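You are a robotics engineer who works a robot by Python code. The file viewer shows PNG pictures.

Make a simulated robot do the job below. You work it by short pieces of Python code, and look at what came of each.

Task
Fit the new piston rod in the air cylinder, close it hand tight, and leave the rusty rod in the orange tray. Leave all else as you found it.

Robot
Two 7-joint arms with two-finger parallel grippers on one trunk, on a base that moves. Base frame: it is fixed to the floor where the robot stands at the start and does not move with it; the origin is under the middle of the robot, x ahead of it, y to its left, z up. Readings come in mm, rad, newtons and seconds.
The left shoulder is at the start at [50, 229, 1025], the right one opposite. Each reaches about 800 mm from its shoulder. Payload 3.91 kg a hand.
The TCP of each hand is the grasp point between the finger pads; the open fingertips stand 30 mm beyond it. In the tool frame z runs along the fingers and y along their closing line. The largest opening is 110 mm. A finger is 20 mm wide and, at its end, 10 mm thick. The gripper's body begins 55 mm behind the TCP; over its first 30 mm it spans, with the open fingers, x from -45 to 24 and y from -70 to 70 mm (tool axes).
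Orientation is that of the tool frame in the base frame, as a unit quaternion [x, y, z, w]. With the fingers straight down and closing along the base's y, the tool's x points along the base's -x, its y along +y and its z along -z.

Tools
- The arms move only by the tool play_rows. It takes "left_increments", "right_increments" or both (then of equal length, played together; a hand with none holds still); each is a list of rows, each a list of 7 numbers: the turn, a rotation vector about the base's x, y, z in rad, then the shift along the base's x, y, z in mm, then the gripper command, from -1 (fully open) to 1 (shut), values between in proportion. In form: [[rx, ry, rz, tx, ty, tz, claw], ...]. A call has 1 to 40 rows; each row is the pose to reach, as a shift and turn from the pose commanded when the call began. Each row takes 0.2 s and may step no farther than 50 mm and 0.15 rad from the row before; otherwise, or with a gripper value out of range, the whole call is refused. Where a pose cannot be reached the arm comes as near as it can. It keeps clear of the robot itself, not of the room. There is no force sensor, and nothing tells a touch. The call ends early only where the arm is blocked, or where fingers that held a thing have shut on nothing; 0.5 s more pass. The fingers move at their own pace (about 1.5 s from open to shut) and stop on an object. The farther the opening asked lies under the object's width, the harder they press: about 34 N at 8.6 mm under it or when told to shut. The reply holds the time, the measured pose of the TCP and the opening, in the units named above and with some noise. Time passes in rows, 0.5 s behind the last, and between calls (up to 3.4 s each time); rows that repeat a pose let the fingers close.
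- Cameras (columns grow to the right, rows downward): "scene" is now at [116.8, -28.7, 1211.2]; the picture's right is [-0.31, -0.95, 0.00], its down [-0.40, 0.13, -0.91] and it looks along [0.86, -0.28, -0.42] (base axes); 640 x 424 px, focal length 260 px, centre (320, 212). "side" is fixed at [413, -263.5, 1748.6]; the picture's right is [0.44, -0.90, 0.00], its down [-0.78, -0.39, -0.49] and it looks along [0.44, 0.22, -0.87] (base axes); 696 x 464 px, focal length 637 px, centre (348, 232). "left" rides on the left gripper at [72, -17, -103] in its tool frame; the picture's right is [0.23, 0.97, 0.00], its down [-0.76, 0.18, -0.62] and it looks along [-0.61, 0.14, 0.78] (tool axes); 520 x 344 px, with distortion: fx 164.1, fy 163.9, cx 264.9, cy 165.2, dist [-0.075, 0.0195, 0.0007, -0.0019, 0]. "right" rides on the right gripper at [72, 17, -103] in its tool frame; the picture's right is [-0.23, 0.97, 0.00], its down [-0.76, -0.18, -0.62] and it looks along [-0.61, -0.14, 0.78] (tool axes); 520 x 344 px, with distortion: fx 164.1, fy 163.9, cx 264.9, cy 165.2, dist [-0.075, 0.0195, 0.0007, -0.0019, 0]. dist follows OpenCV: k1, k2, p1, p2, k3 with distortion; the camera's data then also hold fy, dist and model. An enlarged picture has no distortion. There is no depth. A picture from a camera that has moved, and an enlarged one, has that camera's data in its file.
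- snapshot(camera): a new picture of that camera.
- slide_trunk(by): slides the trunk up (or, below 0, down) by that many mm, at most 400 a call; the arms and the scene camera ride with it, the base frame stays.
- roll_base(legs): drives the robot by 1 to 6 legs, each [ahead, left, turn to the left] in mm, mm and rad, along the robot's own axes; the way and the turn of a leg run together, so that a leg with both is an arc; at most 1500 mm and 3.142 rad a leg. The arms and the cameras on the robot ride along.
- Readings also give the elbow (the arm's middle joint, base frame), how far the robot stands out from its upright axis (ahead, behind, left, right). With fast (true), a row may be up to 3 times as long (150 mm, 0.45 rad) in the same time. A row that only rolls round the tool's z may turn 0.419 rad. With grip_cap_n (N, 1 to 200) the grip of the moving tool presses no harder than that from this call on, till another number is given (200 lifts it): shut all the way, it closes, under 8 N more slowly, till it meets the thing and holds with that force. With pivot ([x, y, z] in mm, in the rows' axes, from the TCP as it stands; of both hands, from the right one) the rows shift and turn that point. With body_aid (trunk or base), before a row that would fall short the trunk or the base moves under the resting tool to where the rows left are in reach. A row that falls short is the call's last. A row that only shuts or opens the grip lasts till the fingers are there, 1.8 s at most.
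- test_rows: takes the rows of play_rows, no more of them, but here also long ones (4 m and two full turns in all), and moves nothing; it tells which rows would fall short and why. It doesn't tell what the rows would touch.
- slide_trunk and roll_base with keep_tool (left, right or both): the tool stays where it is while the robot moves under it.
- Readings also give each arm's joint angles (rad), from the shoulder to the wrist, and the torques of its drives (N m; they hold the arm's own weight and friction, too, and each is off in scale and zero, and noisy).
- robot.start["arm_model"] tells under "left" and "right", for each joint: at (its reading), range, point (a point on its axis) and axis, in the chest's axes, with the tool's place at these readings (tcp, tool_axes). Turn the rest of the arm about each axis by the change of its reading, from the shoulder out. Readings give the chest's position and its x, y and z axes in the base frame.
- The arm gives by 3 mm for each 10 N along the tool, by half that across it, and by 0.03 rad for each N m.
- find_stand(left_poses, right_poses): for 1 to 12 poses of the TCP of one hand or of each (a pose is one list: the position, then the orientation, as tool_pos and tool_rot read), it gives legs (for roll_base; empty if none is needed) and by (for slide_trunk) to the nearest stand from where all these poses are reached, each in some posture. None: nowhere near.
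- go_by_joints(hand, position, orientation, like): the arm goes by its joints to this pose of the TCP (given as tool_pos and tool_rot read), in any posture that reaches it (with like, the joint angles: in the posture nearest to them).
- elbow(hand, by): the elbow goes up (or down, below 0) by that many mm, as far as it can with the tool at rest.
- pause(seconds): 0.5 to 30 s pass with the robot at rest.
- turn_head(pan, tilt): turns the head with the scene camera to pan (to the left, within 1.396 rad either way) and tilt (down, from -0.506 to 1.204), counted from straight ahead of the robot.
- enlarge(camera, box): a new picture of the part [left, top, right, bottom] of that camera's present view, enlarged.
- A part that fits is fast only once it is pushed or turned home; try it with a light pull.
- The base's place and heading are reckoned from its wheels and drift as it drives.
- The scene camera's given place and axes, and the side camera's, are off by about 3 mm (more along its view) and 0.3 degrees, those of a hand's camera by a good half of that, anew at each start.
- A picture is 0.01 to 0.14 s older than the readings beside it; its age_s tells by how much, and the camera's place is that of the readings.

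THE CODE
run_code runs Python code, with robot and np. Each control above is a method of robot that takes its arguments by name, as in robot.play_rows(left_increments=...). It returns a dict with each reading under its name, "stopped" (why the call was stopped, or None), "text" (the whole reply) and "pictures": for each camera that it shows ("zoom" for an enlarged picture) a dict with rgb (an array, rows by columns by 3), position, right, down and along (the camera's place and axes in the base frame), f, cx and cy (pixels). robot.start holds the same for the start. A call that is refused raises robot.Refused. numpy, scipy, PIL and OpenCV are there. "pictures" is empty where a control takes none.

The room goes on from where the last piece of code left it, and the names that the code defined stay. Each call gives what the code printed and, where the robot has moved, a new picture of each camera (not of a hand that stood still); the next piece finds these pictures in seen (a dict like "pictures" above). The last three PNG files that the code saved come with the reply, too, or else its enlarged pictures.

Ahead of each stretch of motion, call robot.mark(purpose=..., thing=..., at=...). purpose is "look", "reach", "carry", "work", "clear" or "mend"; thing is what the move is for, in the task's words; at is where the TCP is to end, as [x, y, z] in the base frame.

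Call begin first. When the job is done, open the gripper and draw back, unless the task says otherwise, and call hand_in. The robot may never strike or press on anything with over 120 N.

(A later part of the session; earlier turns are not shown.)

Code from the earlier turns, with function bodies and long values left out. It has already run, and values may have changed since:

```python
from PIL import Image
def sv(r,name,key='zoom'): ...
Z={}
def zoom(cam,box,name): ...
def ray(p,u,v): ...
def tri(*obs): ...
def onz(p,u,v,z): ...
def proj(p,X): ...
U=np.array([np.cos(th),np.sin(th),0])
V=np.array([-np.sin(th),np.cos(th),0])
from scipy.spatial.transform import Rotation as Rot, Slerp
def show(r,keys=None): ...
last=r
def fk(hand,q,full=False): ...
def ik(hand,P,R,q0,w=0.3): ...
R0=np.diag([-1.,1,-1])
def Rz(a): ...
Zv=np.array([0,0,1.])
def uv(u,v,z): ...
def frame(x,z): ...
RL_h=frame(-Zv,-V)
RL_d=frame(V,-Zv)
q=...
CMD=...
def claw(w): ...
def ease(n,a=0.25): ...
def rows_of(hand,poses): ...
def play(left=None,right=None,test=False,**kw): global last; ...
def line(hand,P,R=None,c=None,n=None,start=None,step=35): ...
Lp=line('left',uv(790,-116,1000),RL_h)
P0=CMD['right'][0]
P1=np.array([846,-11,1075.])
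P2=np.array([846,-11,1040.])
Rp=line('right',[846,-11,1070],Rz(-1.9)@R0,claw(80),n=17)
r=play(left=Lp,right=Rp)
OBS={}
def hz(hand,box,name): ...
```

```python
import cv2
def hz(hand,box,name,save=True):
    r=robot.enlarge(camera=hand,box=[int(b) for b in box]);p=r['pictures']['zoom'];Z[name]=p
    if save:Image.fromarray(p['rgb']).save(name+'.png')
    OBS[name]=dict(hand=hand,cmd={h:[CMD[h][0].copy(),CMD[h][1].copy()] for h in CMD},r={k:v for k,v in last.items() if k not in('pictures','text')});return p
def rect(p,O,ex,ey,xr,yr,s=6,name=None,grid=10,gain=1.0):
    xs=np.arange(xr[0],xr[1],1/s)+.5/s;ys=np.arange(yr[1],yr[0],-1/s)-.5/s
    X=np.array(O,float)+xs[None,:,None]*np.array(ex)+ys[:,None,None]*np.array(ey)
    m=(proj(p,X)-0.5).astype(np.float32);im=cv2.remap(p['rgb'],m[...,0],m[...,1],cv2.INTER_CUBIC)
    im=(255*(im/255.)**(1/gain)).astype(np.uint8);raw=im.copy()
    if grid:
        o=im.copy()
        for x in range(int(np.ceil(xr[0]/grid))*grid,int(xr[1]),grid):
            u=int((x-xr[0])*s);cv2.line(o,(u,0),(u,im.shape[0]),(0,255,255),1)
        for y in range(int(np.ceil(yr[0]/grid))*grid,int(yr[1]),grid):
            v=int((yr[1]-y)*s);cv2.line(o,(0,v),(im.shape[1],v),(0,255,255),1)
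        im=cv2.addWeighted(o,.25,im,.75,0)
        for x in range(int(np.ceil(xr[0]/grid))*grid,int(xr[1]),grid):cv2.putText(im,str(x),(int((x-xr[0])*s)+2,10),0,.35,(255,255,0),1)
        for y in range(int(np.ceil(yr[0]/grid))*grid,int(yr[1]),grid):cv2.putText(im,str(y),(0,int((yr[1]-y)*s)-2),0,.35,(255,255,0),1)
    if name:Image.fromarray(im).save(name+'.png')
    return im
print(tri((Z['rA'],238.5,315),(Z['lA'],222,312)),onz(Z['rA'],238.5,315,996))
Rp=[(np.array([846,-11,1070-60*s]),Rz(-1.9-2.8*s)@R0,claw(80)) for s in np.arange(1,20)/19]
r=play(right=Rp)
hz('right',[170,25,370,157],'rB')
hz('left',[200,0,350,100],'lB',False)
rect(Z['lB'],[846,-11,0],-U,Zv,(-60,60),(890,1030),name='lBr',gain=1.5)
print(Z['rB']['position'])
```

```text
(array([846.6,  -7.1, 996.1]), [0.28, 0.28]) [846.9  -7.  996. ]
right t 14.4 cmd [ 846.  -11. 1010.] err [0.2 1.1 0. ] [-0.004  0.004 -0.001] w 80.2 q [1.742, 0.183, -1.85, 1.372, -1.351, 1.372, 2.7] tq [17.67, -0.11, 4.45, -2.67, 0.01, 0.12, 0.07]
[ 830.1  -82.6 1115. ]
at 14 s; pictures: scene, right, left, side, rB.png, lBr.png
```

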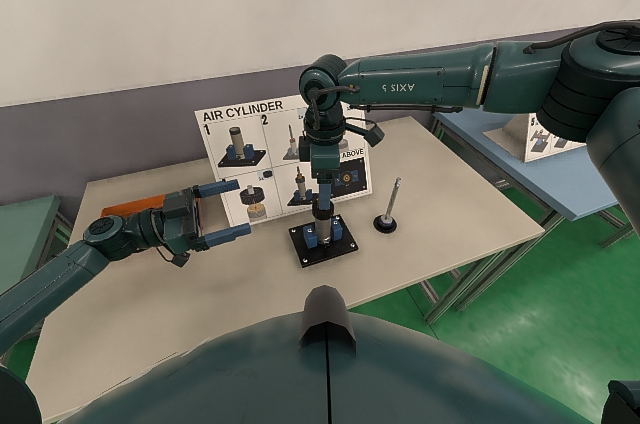

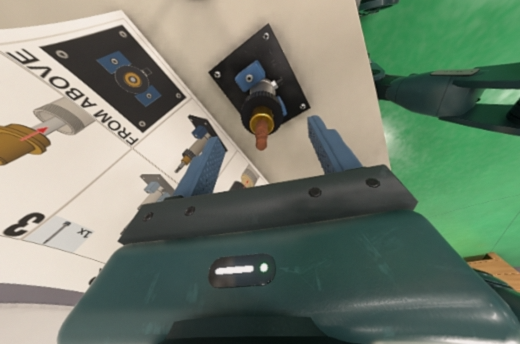

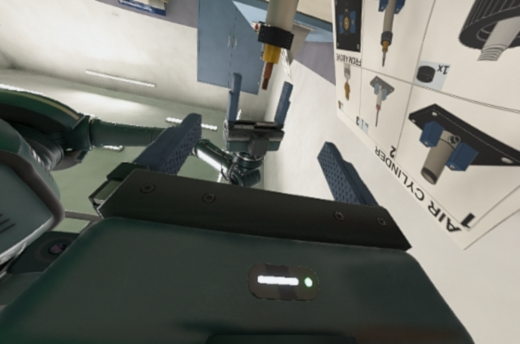

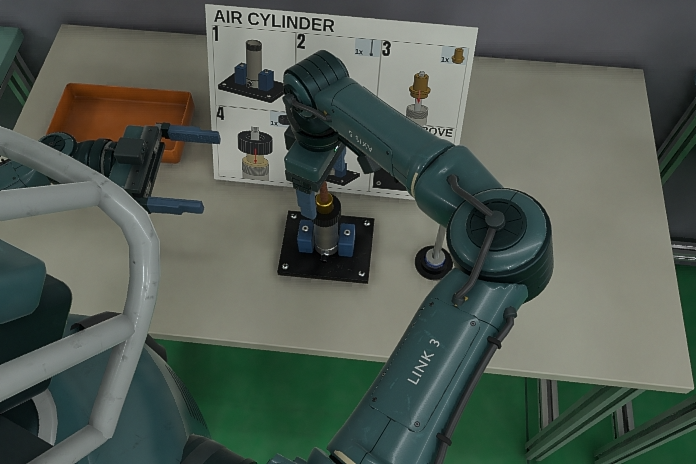

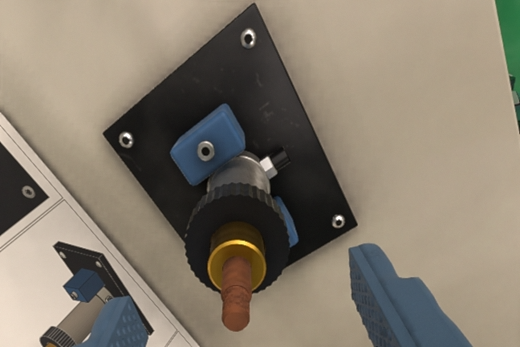

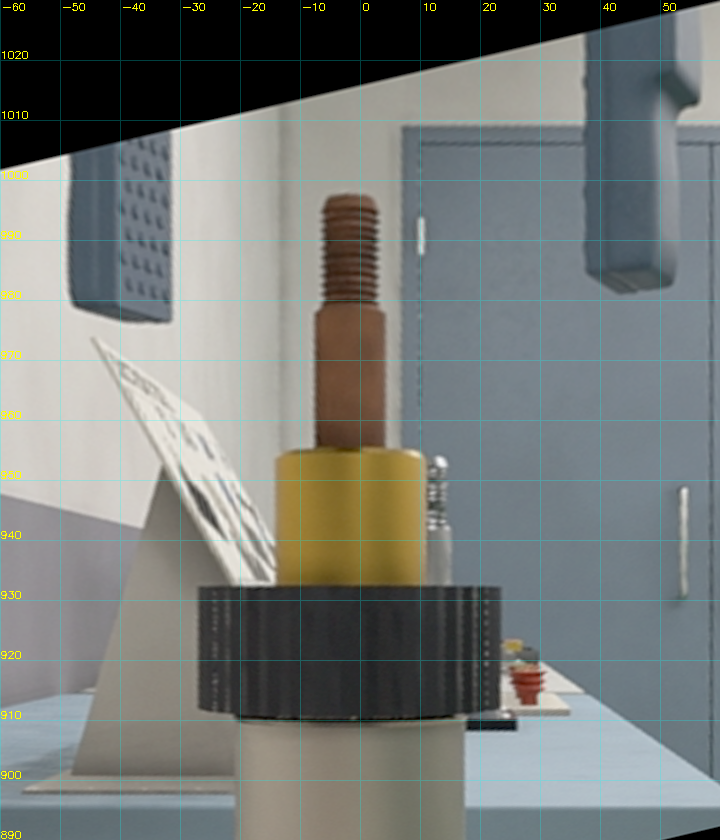

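```python
X_=np.array([1.,0,0]);Y_=np.array([0,1.,0])
hz('right',[220,85,310,155],'rB2',False)
ims=[[rect(Z[n],[846,-11,z],X_,Y_,(-30,30),(-30,30),s=7,gain=1.6,grid=5) for z in (996,954,932)] for n in ('rA','rB2')]
Image.fromarray(np.vstack([np.hstack(x) for x in ims])).save('o.png')
LM=dict(FL=[781.1,33.7,814.8],FR=[824.9,-84.6,814.9],BL=[871.1,67,815.1],BR=[914.9,-51.3,815],bL=[835.5,22.6,862.7],bR=[859.1,-41.4,862.5],top=[847.3,-9.3,997])
for n in('rA','rB'): print(n,{k:proj(Z[n],v).round(1).tolist() for k,v in LM.items()})
for n in('rB','rB2'): print(n,{k:np.round(v,4).tolist() for k,v in Z[n].items() if k!='rgb'})
```

```text
rA {'FL': [122.8, 210.0], 'FR': [269.8, 321.5], 'BL': [205.6, 61.0], 'BR': [362.0, 211.0], 'bL': [194.0, 190.1], 'bR': [286.2, 266.5], 'top': [242.8, 320.5]}
rB {'FL': [342.2, 226.7], 'FR': [252.7, 45.7], 'BL': [235.8, 289.6], 'BR': [131.0, 146.0], 'bL': [271.6, 253.2], 'bR': [210.8, 156.4], 'top': [242.4, 326.7]}
rB {'position': [830.1, -82.6, 1115.0], 'right': [-0.9759, 0.2182, -0.0003], 'down': [0.1712, 0.7666, 0.6189], 'along': [0.1352, 0.6039, -0.7855], 'f': 398.6, 'cx': 244.6, 'cy': 366.5, 'age_s': 0.094}
rB2 {'position': [830.1, -82.6, 1115.0], 'right': [-0.9759, 0.2182, -0.0003], 'down': [0.1712, 0.7666, 0.6189], 'along': [0.1352, 0.6039, -0.7855], 'f': 788.9, 'cx': 258.6, 'cy': 395.8, 'age_s': 0.094}
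at 14 s; pictures: o.png
```

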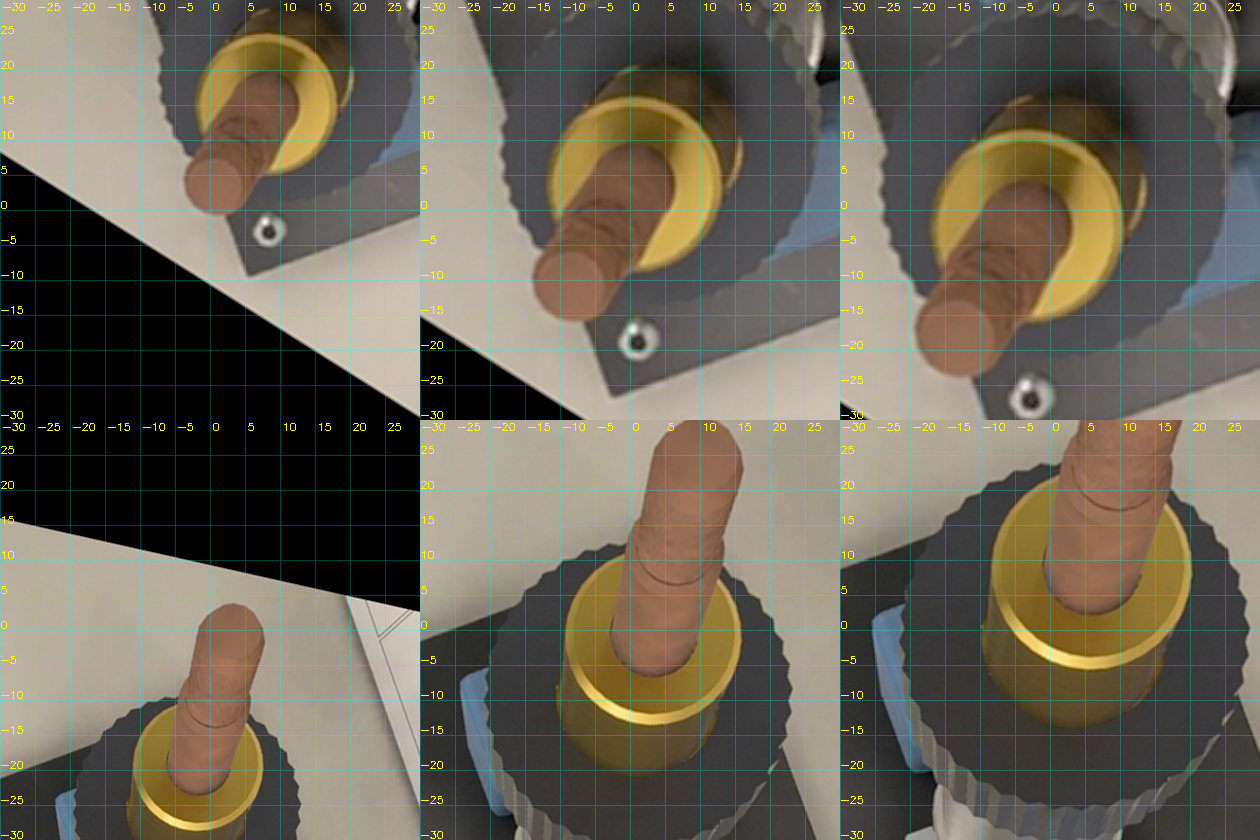

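```python
C=np.array([847.5,-9.8,0])
robot.mark(purpose='reach',thing='ring nut of the air cylinder',at=[847.5,-9.8,947])
Rp=line('right',C+947*Zv,c=claw(66),n=6);Rp+=[(Rp[-1][0],Rp[-1][1],1.0)]
r=play(right=Rp)
def lv(name,zr=(890,1010),xr=(-60,60),box=[200,0,350,100],s=6,O=None):
    hz('left',box,name,False);return rect(Z[name],C if O is None else O,-U,Zv,xr,zr,name=name+'r',gain=1.6,s=s)
lv('lC')
hz('right',[180,80,345,190],'rC')
```

```text
right t 17.0 cmd [847.5  -9.8 947. ] err [-1.2  0.6  0.7] [-0.004  0.004 -0.001] w 49.2 q [1.635, 0.152, -1.906, 1.326, -1.424, 1.278, 2.698] tq [17.83, -0.51, 4.15, -1.48, -0.15, 0.04, 0.2]
at 17 s; pictures: scene, right, left, side, lCr.png, rC.png
```

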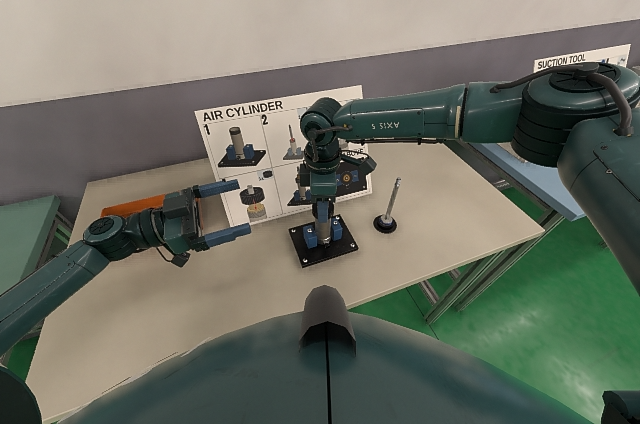

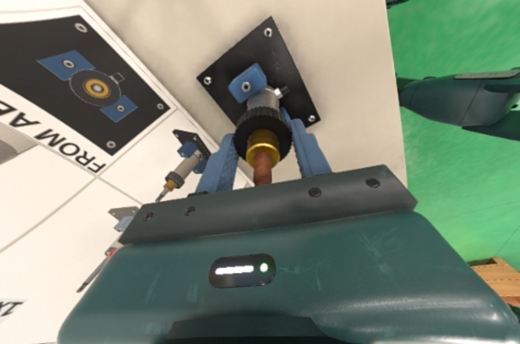

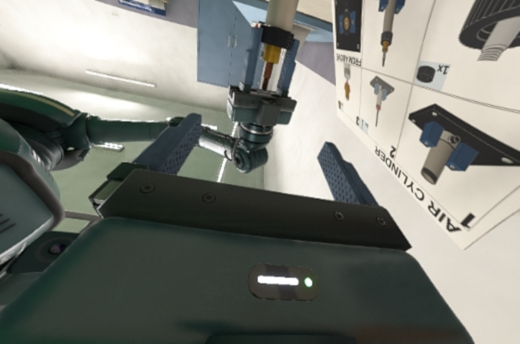

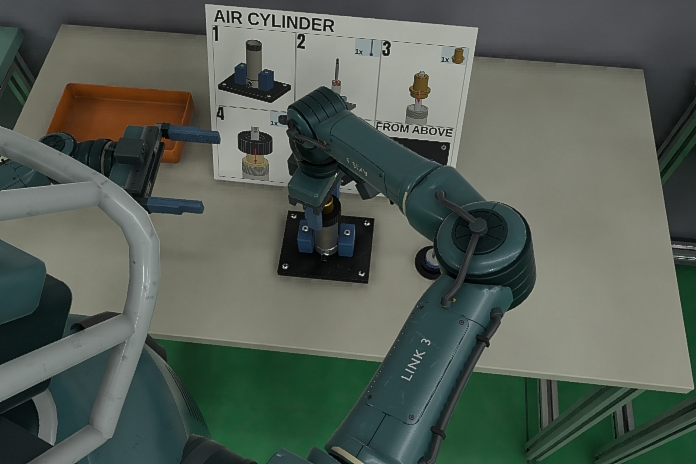

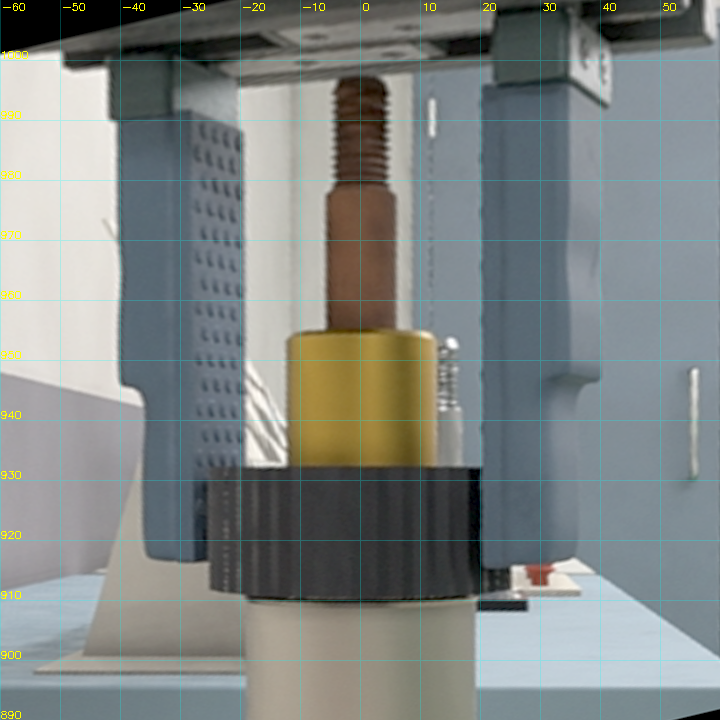

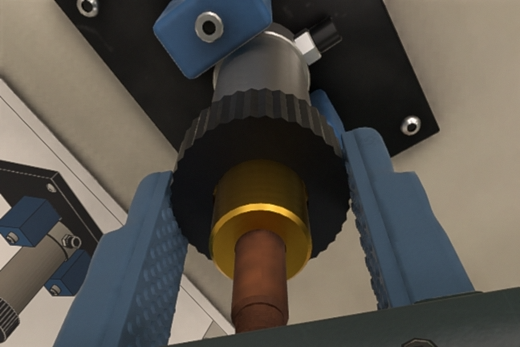

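```python
YAW=-4.7
def roll(dy,dz=0,c=None,rate=0.38,n=None,dxy=(0,0)):
    global YAW
    P0,Ra,c0=CMD['right'];c=c0 if c is None else c
    if n is None:
        n=2
        while np.max(np.diff(np.r_[0,ease(n,0.15)]))*abs(dy)>rate:n+=1
    return [(P0+(dz*Zv+np.r_[dxy,0])*s,Rz(dy*s)@Ra,c) for s in ease(n,0.15)]
robot.mark(purpose='work',thing='ring nut of the air cylinder',at=[847.5,-9.8,947])
r=play(right=roll(1.0,0,rate=0.2));YAW+=1.0
lv('lD');hz('right',[180,80,345,190],'rD')
try: play(right=roll(4.6,1.5),test=True)
except Exception as e: print(e)
```

```text
right t 18.6 cmd [847.5  -9.8 947. ] err [-2.4 -0.7  1.1] [-0.001  0.002  0.001] w 49.2 q [1.607, 0.166, -1.864, 1.335, -1.463, 1.304, 1.703] tq [18.17, 0.42, 4.66, -2.31, -0.6, -0.34, 0.03]
every row is in reach
at 19 s; pictures: scene, right, left, side, lDr.png, rD.png
```

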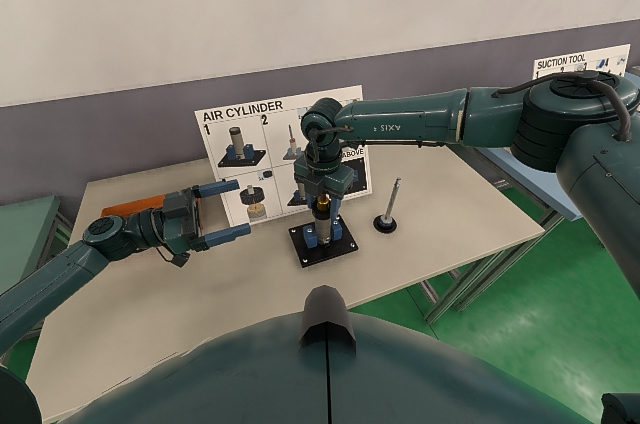

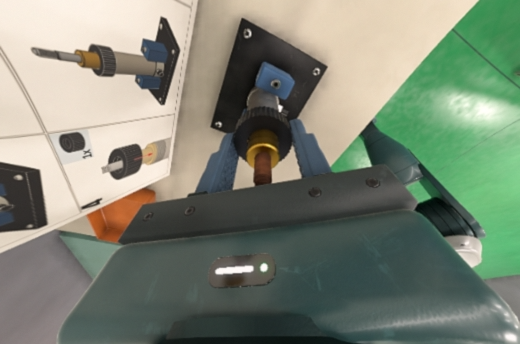

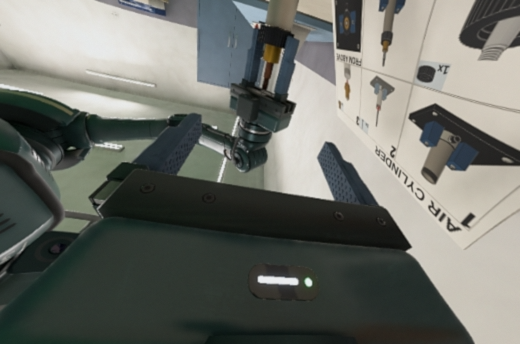

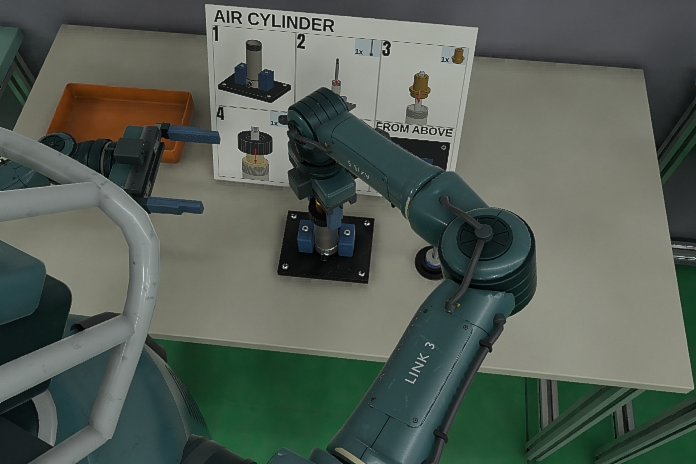

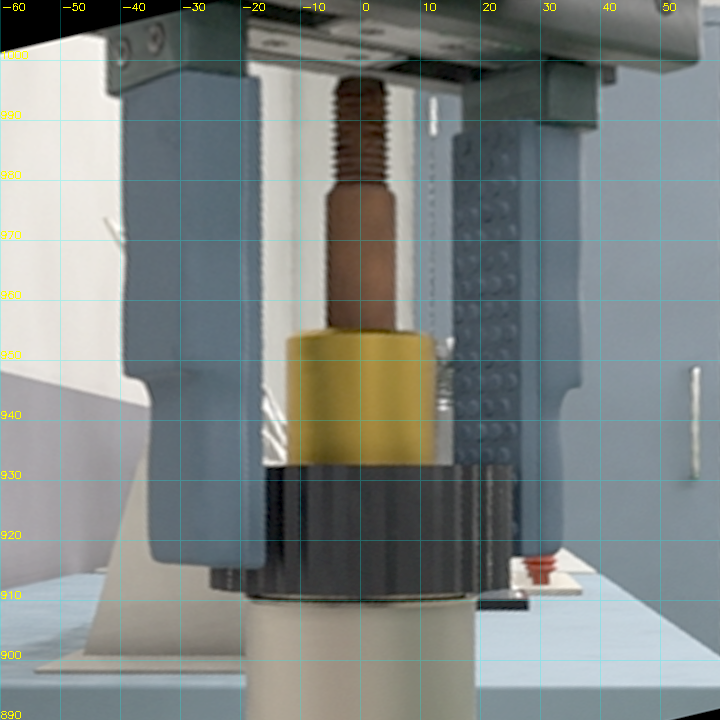

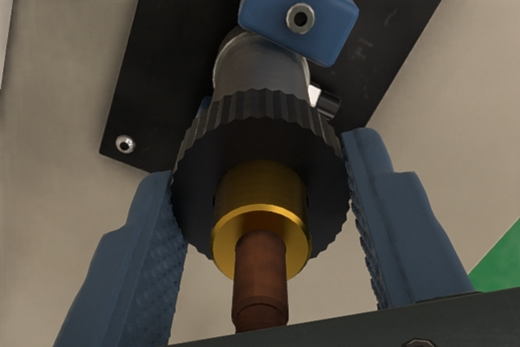

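```python
def screw(dy,dz,c0,w,rate=0.38,c=1.0):
    ps=roll(dy,dz,c,rate);n=len(ps);out=[]
    for (P,R,cl),s in zip(ps,ease(n,0.15)):
        t=c0+w*np.exp(1j*dy*s);out.append((np.array([t.real,t.imag,P[2]]),R,cl))
    return out
LOG=[(-4.7,846.3,-9.2,947.7),(-3.7,845.1,-10.5,948.1)]
try:
    r=play(right=screw(2.3,1.3,846.7-10.4j,-1.2+0.35j));YAW+=2.3;LOG.append((YAW,*r['right_tool_pos']))
    lv('lE');hz('right',[180,80,345,190],'rE')
except robot.Refused as e: print(e)
print(LOG)
```

```text
row 1 steps farther than a row can; nothing moved
[(-4.7, 846.3, -9.2, 947.7), (-3.7, 845.1, -10.5, 948.1)]
at 19 s; pictures: scene, side
```

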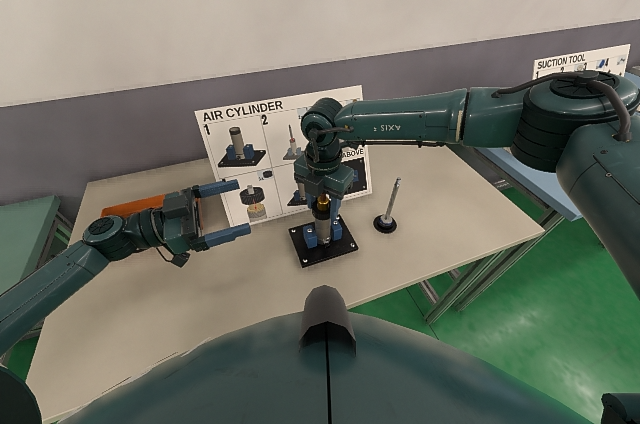

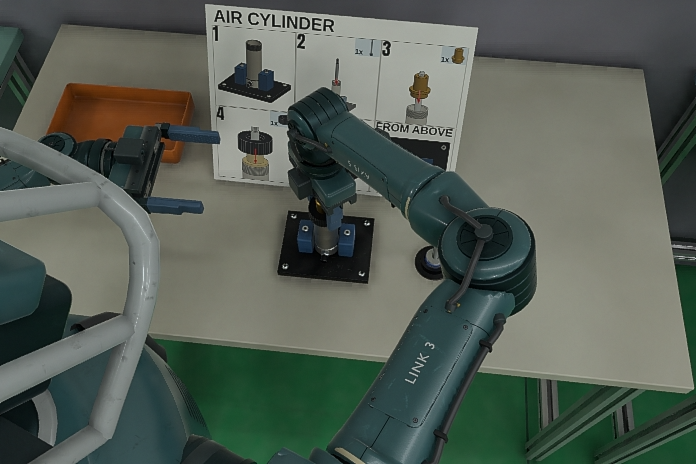

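```python
def angs(dy,rate):
    a=abs(dy);n=int(np.ceil((a-0.28)/rate));st=[0.14]+[(a-0.28)/n]*n+[0.14];return np.sign(dy)*np.cumsum(st)
def screw(dy,z0,dz,c0,w,rate=0.38,c=1.0,mode=0):
    P0,Ra,_=CMD['right'];A=angs(dy,rate);out=[]
    for i,a in enumerate(A):
        t=c0+(w*np.exp(1j*a) if mode==0 else 0)
        z=z0+dz*(a/dy if (mode<2 or i==len(A)-1) else 0.5)
        out.append((np.array([t.real,t.imag,z]),Rz(a)@Ra,c))
    return out
def do_screw(dy,z0,dz,c0,w,rate=0.38,c=1.0,**kw):
    global YAW
    for mode in range(3):
        try:
            r=play(right=screw(dy,z0,dz,c0,w,rate,c,mode),**kw);print('mode',mode);YAW+=dy;LOG.append((round(YAW,2),*r['right_tool_pos']));return r
        except robot.Refused as e: print(mode,e)
r=do_screw(2.3,947.8,0.75,846.7-10.4j,-1.2+0.35j)
lv('lE');hz('right',[180,80,345,190],'rE');print(LOG)
```

```text
right t 20.5 cmd [847.2 -11.5 948.6] err [-0.5  1.2  0.1] [-0.001 -0.004 -0.004] w 49.2 q [1.574, 0.183, -1.812, 1.344, -1.517, 1.339, -0.588] tq [18.71, -0.8, 4.76, -0.79, -0.14, 0.25, 0.1]
mode 0
[(-4.7, 846.3, -9.2, 947.7), (-3.7, 845.1, -10.5, 948.1), (-1.4, 846.7, -10.3, 948.6)]
at 20 s; pictures: scene, right, left, side, lEr.png, rE.png
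```

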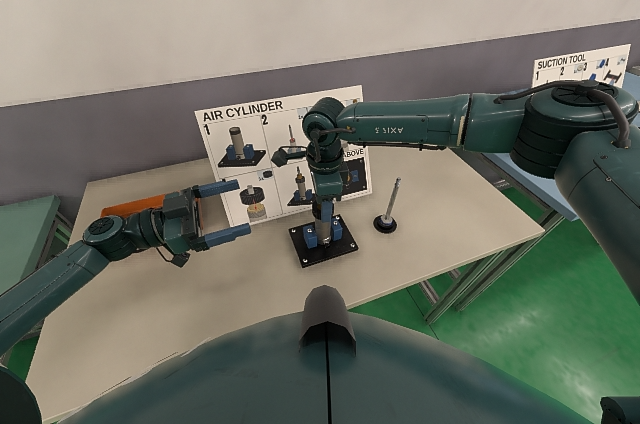

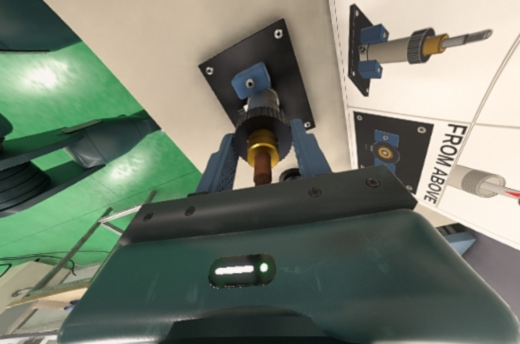

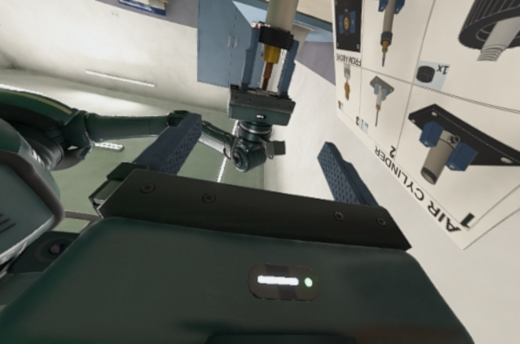

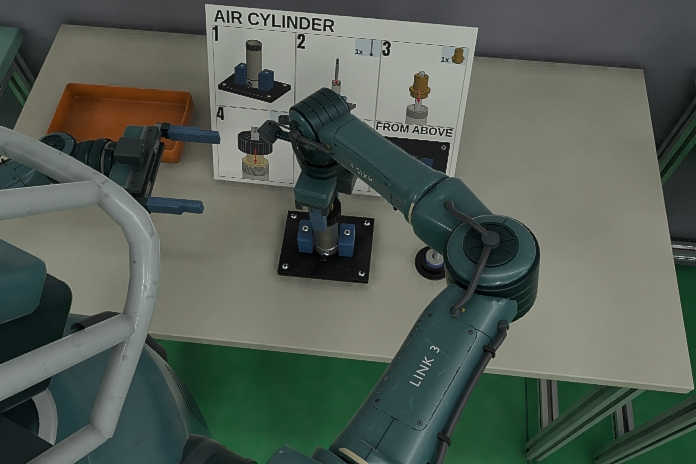

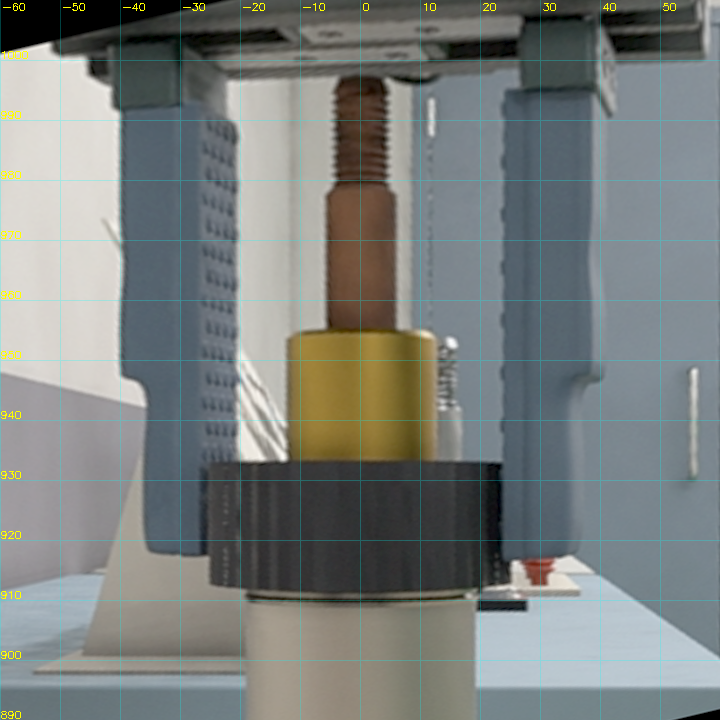

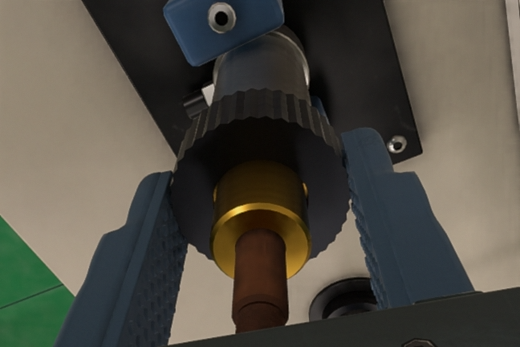

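```python
def nut_top(name,xr=(-6,6),zr=(925,950)):
    im=rect(Z[name],C,-U,Zv,xr,zr,s=20,grid=0).astype(float)[...,0].mean(1);g=-np.gradient(im);i=int(np.argmax(g));a=max(0,i-14);w=np.clip(g[a:i+15],0,None)
    return round(zr[1]-((np.arange(a,a+len(w))*w).sum()/w.sum()+.5)/20,2)
r=do_screw(2.3,948.8,2.3,846.5-9.8j,0.2-0.6j)
lv('lF');hz('right',[180,80,345,190],'rF');print(LOG,[nut_top(n) for n in('lC','lD','lE','lF')])
```

```text
right t 22.4 cmd [846.8  -9.3 951.1] err [ 1.   1.1 -2.4] [ 0.001 -0.002 -0.   ] w 49.2 q [1.557, 0.182, -1.782, 1.337, -1.534, 1.358, -2.892] tq [19.79, -1.64, 5.38, 0.06, 0.52, 0.79, 0.03]
mode 0
[(-4.7, 846.3, -9.2, 947.7), (-3.7, 845.1, -10.5, 948.1), (-1.4, 846.7, -10.3, 948.6), (0.9, 847.8, -8.2, 948.7)] [np.float64(932.31), np.float64(932.56), np.float64(933.24), np.float64(934.78)]
at 22 s; pictures: scene, right, side, lFr.png, rF.png
```

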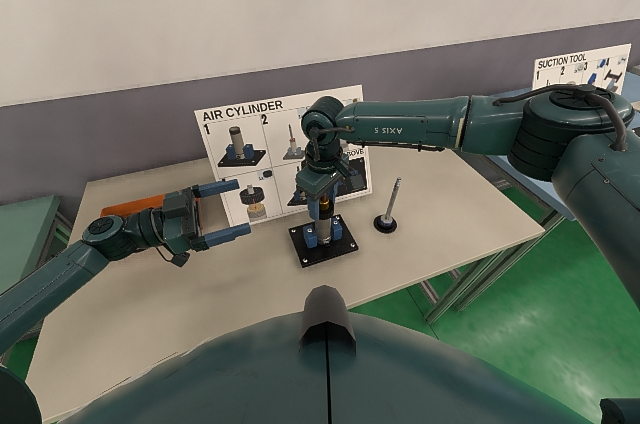

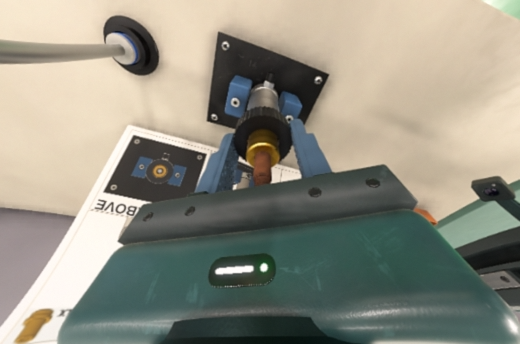

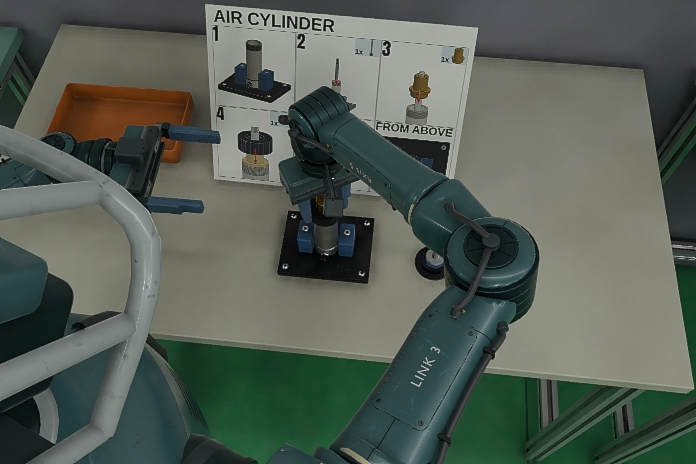

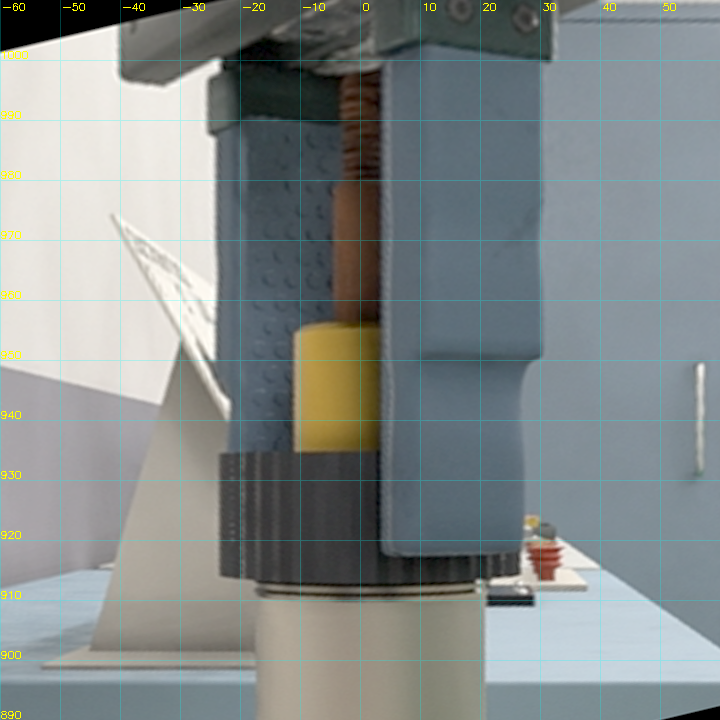

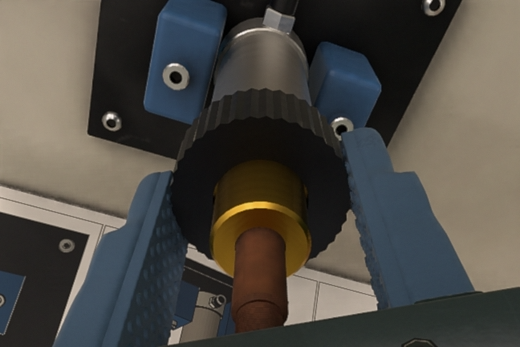

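```python
C=np.array([846.8,-9.9,0])
def rewind(to_yaw,z,zrel=None,w=62):
    global YAW
    P0,Ra,_=CMD['right'];P=C+z*Zv
    Pm=np.array(last['right_tool_pos']);Pr=np.r_[(P0[:2]+Pm[:2])/2,Pm[2] if zrel is None else zrel]
    ps=[(Pr,Ra,1.0),(Pr,Ra,claw(w))]
    ps+=[(P,Rz(a)@Ra,claw(w)) for a in angs(to_yaw-YAW,0.41)]
    ps+=[(P,ps[-1][1],1.0)]
    r=play(right=ps);YAW=to_yaw;LOG.append((round(YAW,2),*r['right_tool_pos']));return r
print(Z['lE']['position'],Z['lF']['position'],Z['lE']['along'],Z['lF']['along'])
r=rewind(-4.85,948.5)
lv('lG');hz('right',[180,80,345,190],'rG')
```

```text
[729.1 260.3 928.3] [728.2 259.6 929.2] [ 0.411  -0.6806  0.6065] [ 0.4116 -0.6808  0.6059]
right t 27.5 cmd [846.8  -9.9 948.5] err [ 0.2  0.3 -0.3] [-0.003  0.    -0.005] w 48.3 q [1.639, 0.159, -1.906, 1.337, -1.426, 1.274, 2.854] tq [17.12, -1.22, 3.96, 0.11, 0.33, 0.36, 0.16]
at 28 s; pictures: scene, right, side, lGr.png, rG.png
```

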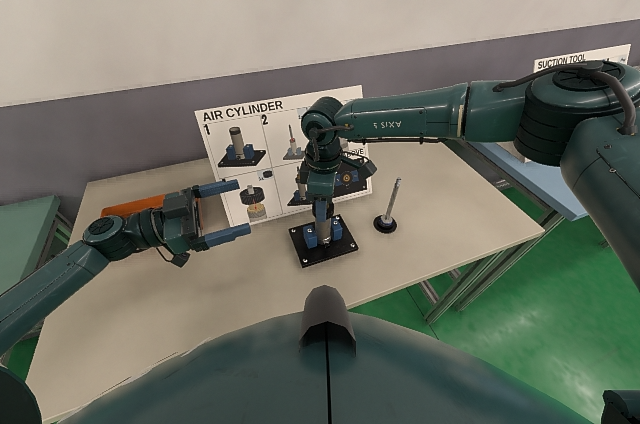

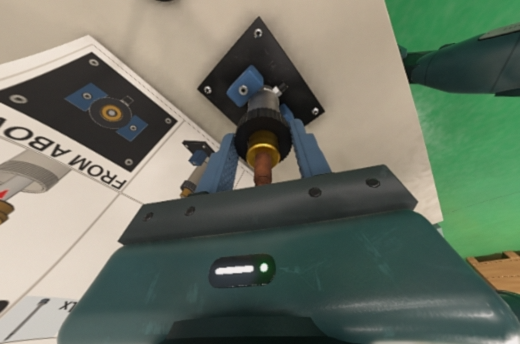

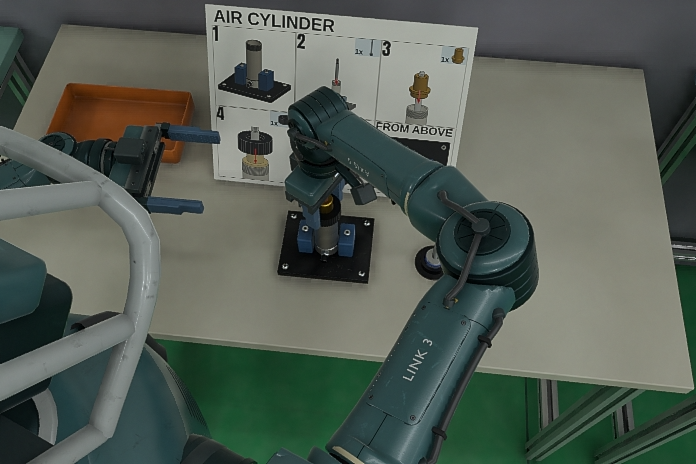

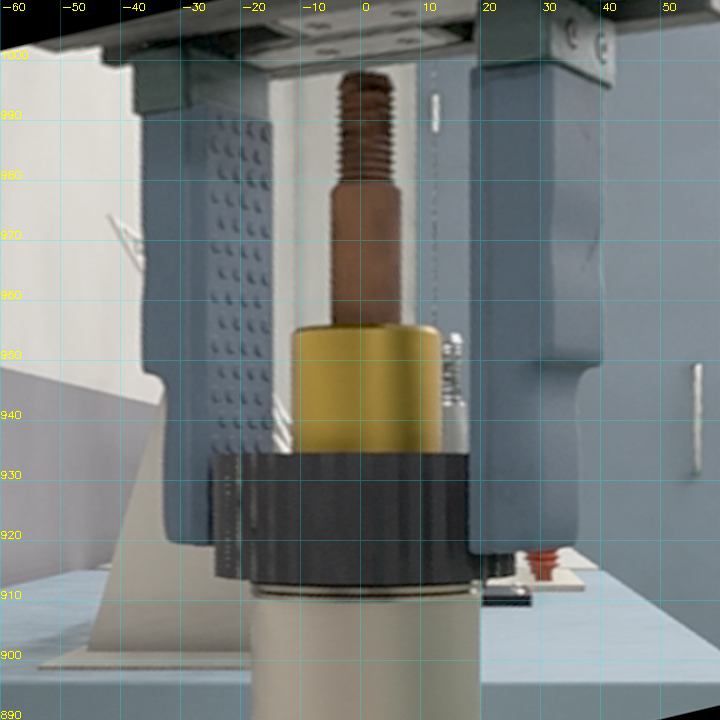

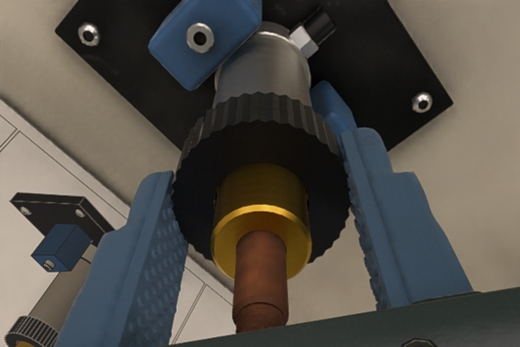

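```python
LREF={k:v for k,v in Z['lE'].items() if k!='rgb'}
def lv(name,zr=(890,1010),xr=(-60,60),box=[200,0,350,100],s=6,O=None,save=True):
    hz('left',box,name,False)
    for k in('position','right','down','along'):Z[name][k]=LREF[k]
    return rect(Z[name],CL if O is None else O,-U,Zv,xr,zr,name=name+'r' if save else None,gain=1.6,s=s)
CL=np.array([847.5,-9.8,0])
r=do_screw(5.75,949.3,2.8,846.8-9.9j,0)
lv('lH');hz('right',[180,80,345,190],'rH');print(LOG,[nut_top(n,(-8,2)) for n in('lC','lH')])
```

```text
right t 31.3 cmd [846.8  -9.9 952.1] err [ 1.   0.5 -1.8] [0. 0. 0.] w 48.3 q [1.555, 0.185, -1.772, 1.34, -1.541, 1.37, -2.894] tq [19.3, -1.23, 5.45, 0.54, 0.44, 0.45, 0.03]
mode 0
[(-4.7, 846.3, -9.2, 947.7), (-3.7, 845.1, -10.5, 948.1), (-1.4, 846.7, -10.3, 948.6), (0.9, 847.8, -8.2, 948.7), (-4.85, 847.0, -9.6, 948.2), (0.9, 847.8, -9.4, 950.3)] [np.float64(932.31), np.float64(935.6)]
at 31 s; pictures: scene, right, side, lHr.png, rH.png
```

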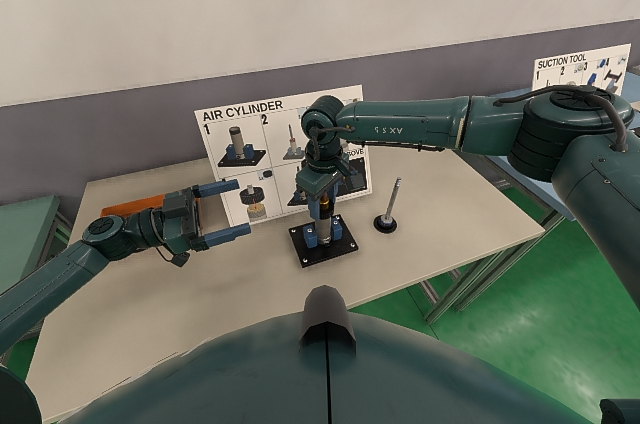

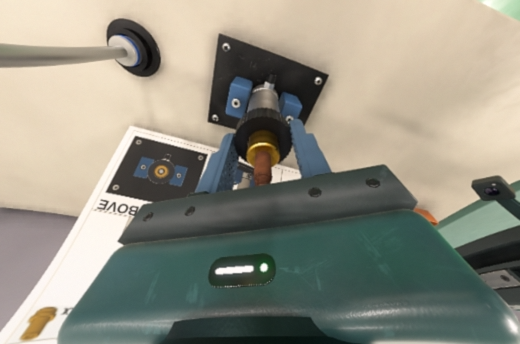

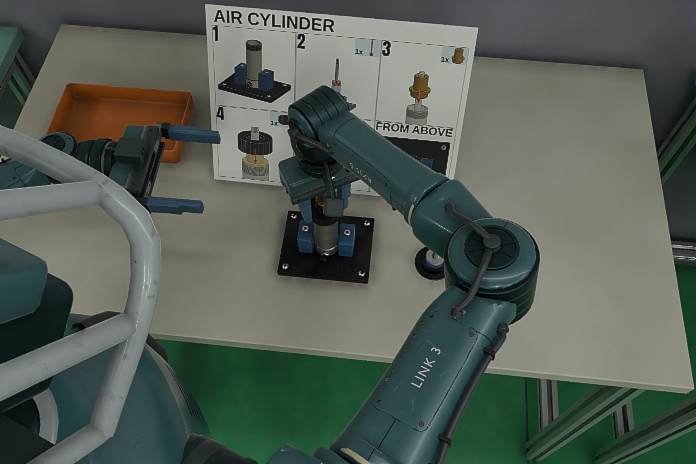

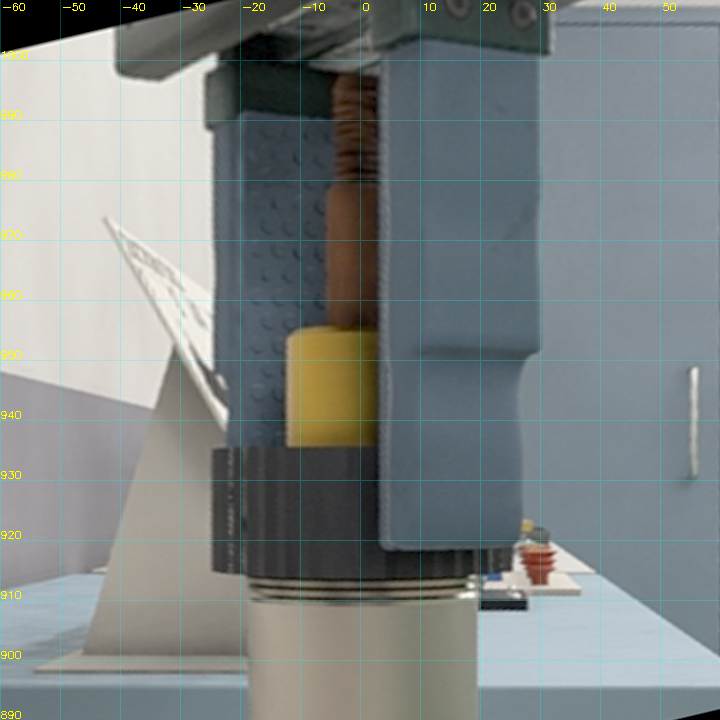

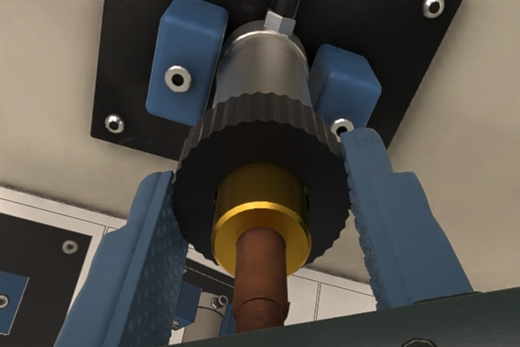

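```python
C=np.array([847.0,-9.7,0])
r=rewind(-4.85,950.0)
lv('lI',save=False)
if r['stopped'] is None and 46<r['right_grip_width']<51:
    r=do_screw(5.75,950.8,2.8,847.0-9.7j,0)
lv('lJ');hz('right',[180,80,345,190],'rJ');print(LOG[-2:],[nut_top(n,(-8,2)) for n in('lC','lI','lJ')])
```

```text
right t 36.4 cmd [847.   -9.7 950. ] err [-0.9 -0.2  1.7] [-0.004 -0.001 -0.001] w 48.6 q [1.637, 0.159, -1.897, 1.337, -1.433, 1.283, 2.855] tq [17.54, -0.46, 4.25, -1.61, 0.08, 0.14, 0.08]
right t 40.2 cmd [847.   -9.7 953.6] err [ 1.6  0.8 -1.2] [ 0.001 -0.002  0.002] w 48.6 q [1.555, 0.185, -1.768, 1.34, -1.543, 1.374, -2.894] tq [19.22, -0.75, 5.45, 0.82, 0.47, 0.25, 0.02]
mode 0
[(-4.85, 846.1, -9.9, 951.7), (0.9, 848.6, -8.9, 952.4)] [np.float64(932.31), np.float64(935.24), np.float64(937.2)]
at 40 s; pictures: scene, left, side, lJr.png, rJ.png
```

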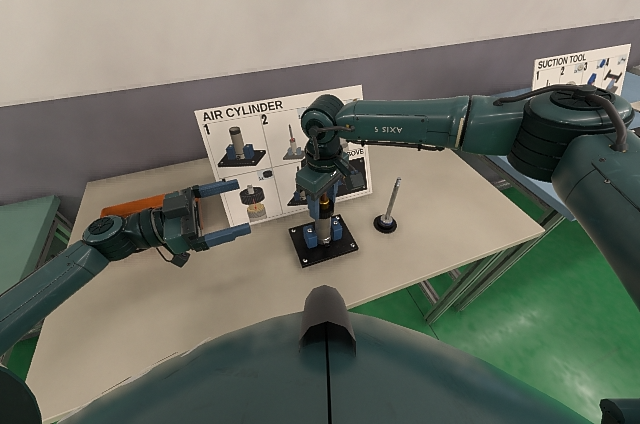

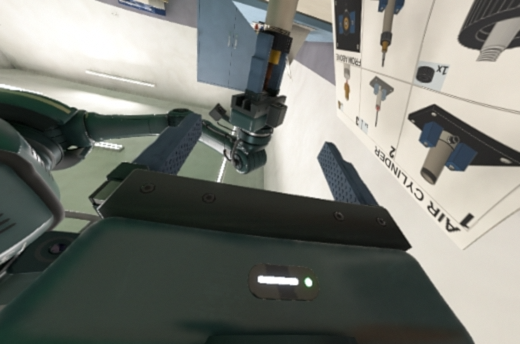

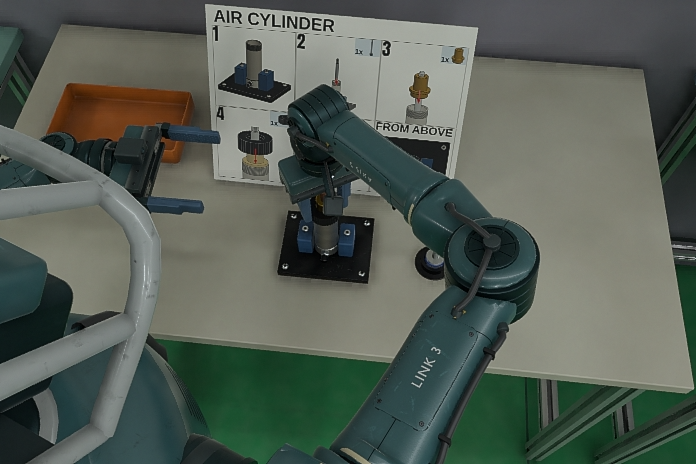

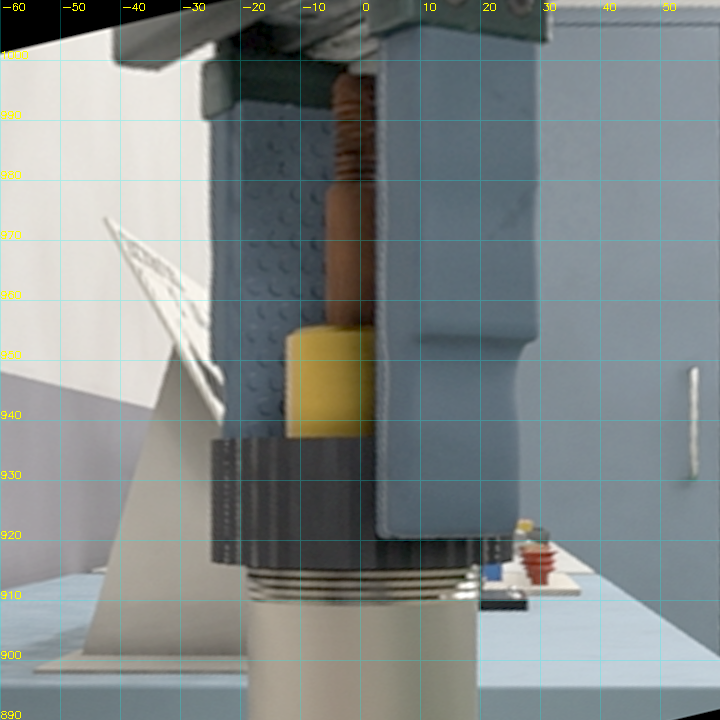

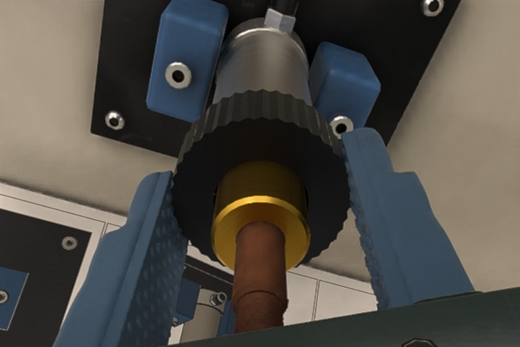

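```python
r=rewind(-4.85,951.4)
lv('lK',save=False)
if r['stopped'] is None and 46<r['right_grip_width']<51:
    r=do_screw(5.75,952.4,3.2,847.0-9.7j,0)
lv('lL');hz('right',[180,80,345,190],'rL');print(LOG[-2:],[nut_top(n,(-8,2)) for n in('lC','lK','lL')])
```

```text
right t 45.3 cmd [847.   -9.7 951.4] err [1.2 0.7 1.2] [ 0.002  0.004 -0.001] w 48.6 q [1.641, 0.162, -1.895, 1.335, -1.422, 1.285, 2.845] tq [17.59, -0.35, 4.25, -1.39, 0.02, 0.02, 0.09]
right t 49.2 cmd [847.   -9.7 955.6] err [ 0.5 -0.2 -0.4] [0.002 0.001 0.009] w 48.5 q [1.566, 0.187, -1.77, 1.342, -1.529, 1.374, -2.899] tq [17.71, -0.86, 4.55, -0.45, -0.03, 0.16, 0.07]
mode 0
[(-4.85, 848.2, -9.0, 952.6), (0.9, 847.5, -9.9, 955.2)] [np.float64(932.31), np.float64(936.76), np.float64(940.7)]
at 49 s; pictures: scene, right, left, side, lLr.png, rL.png
```

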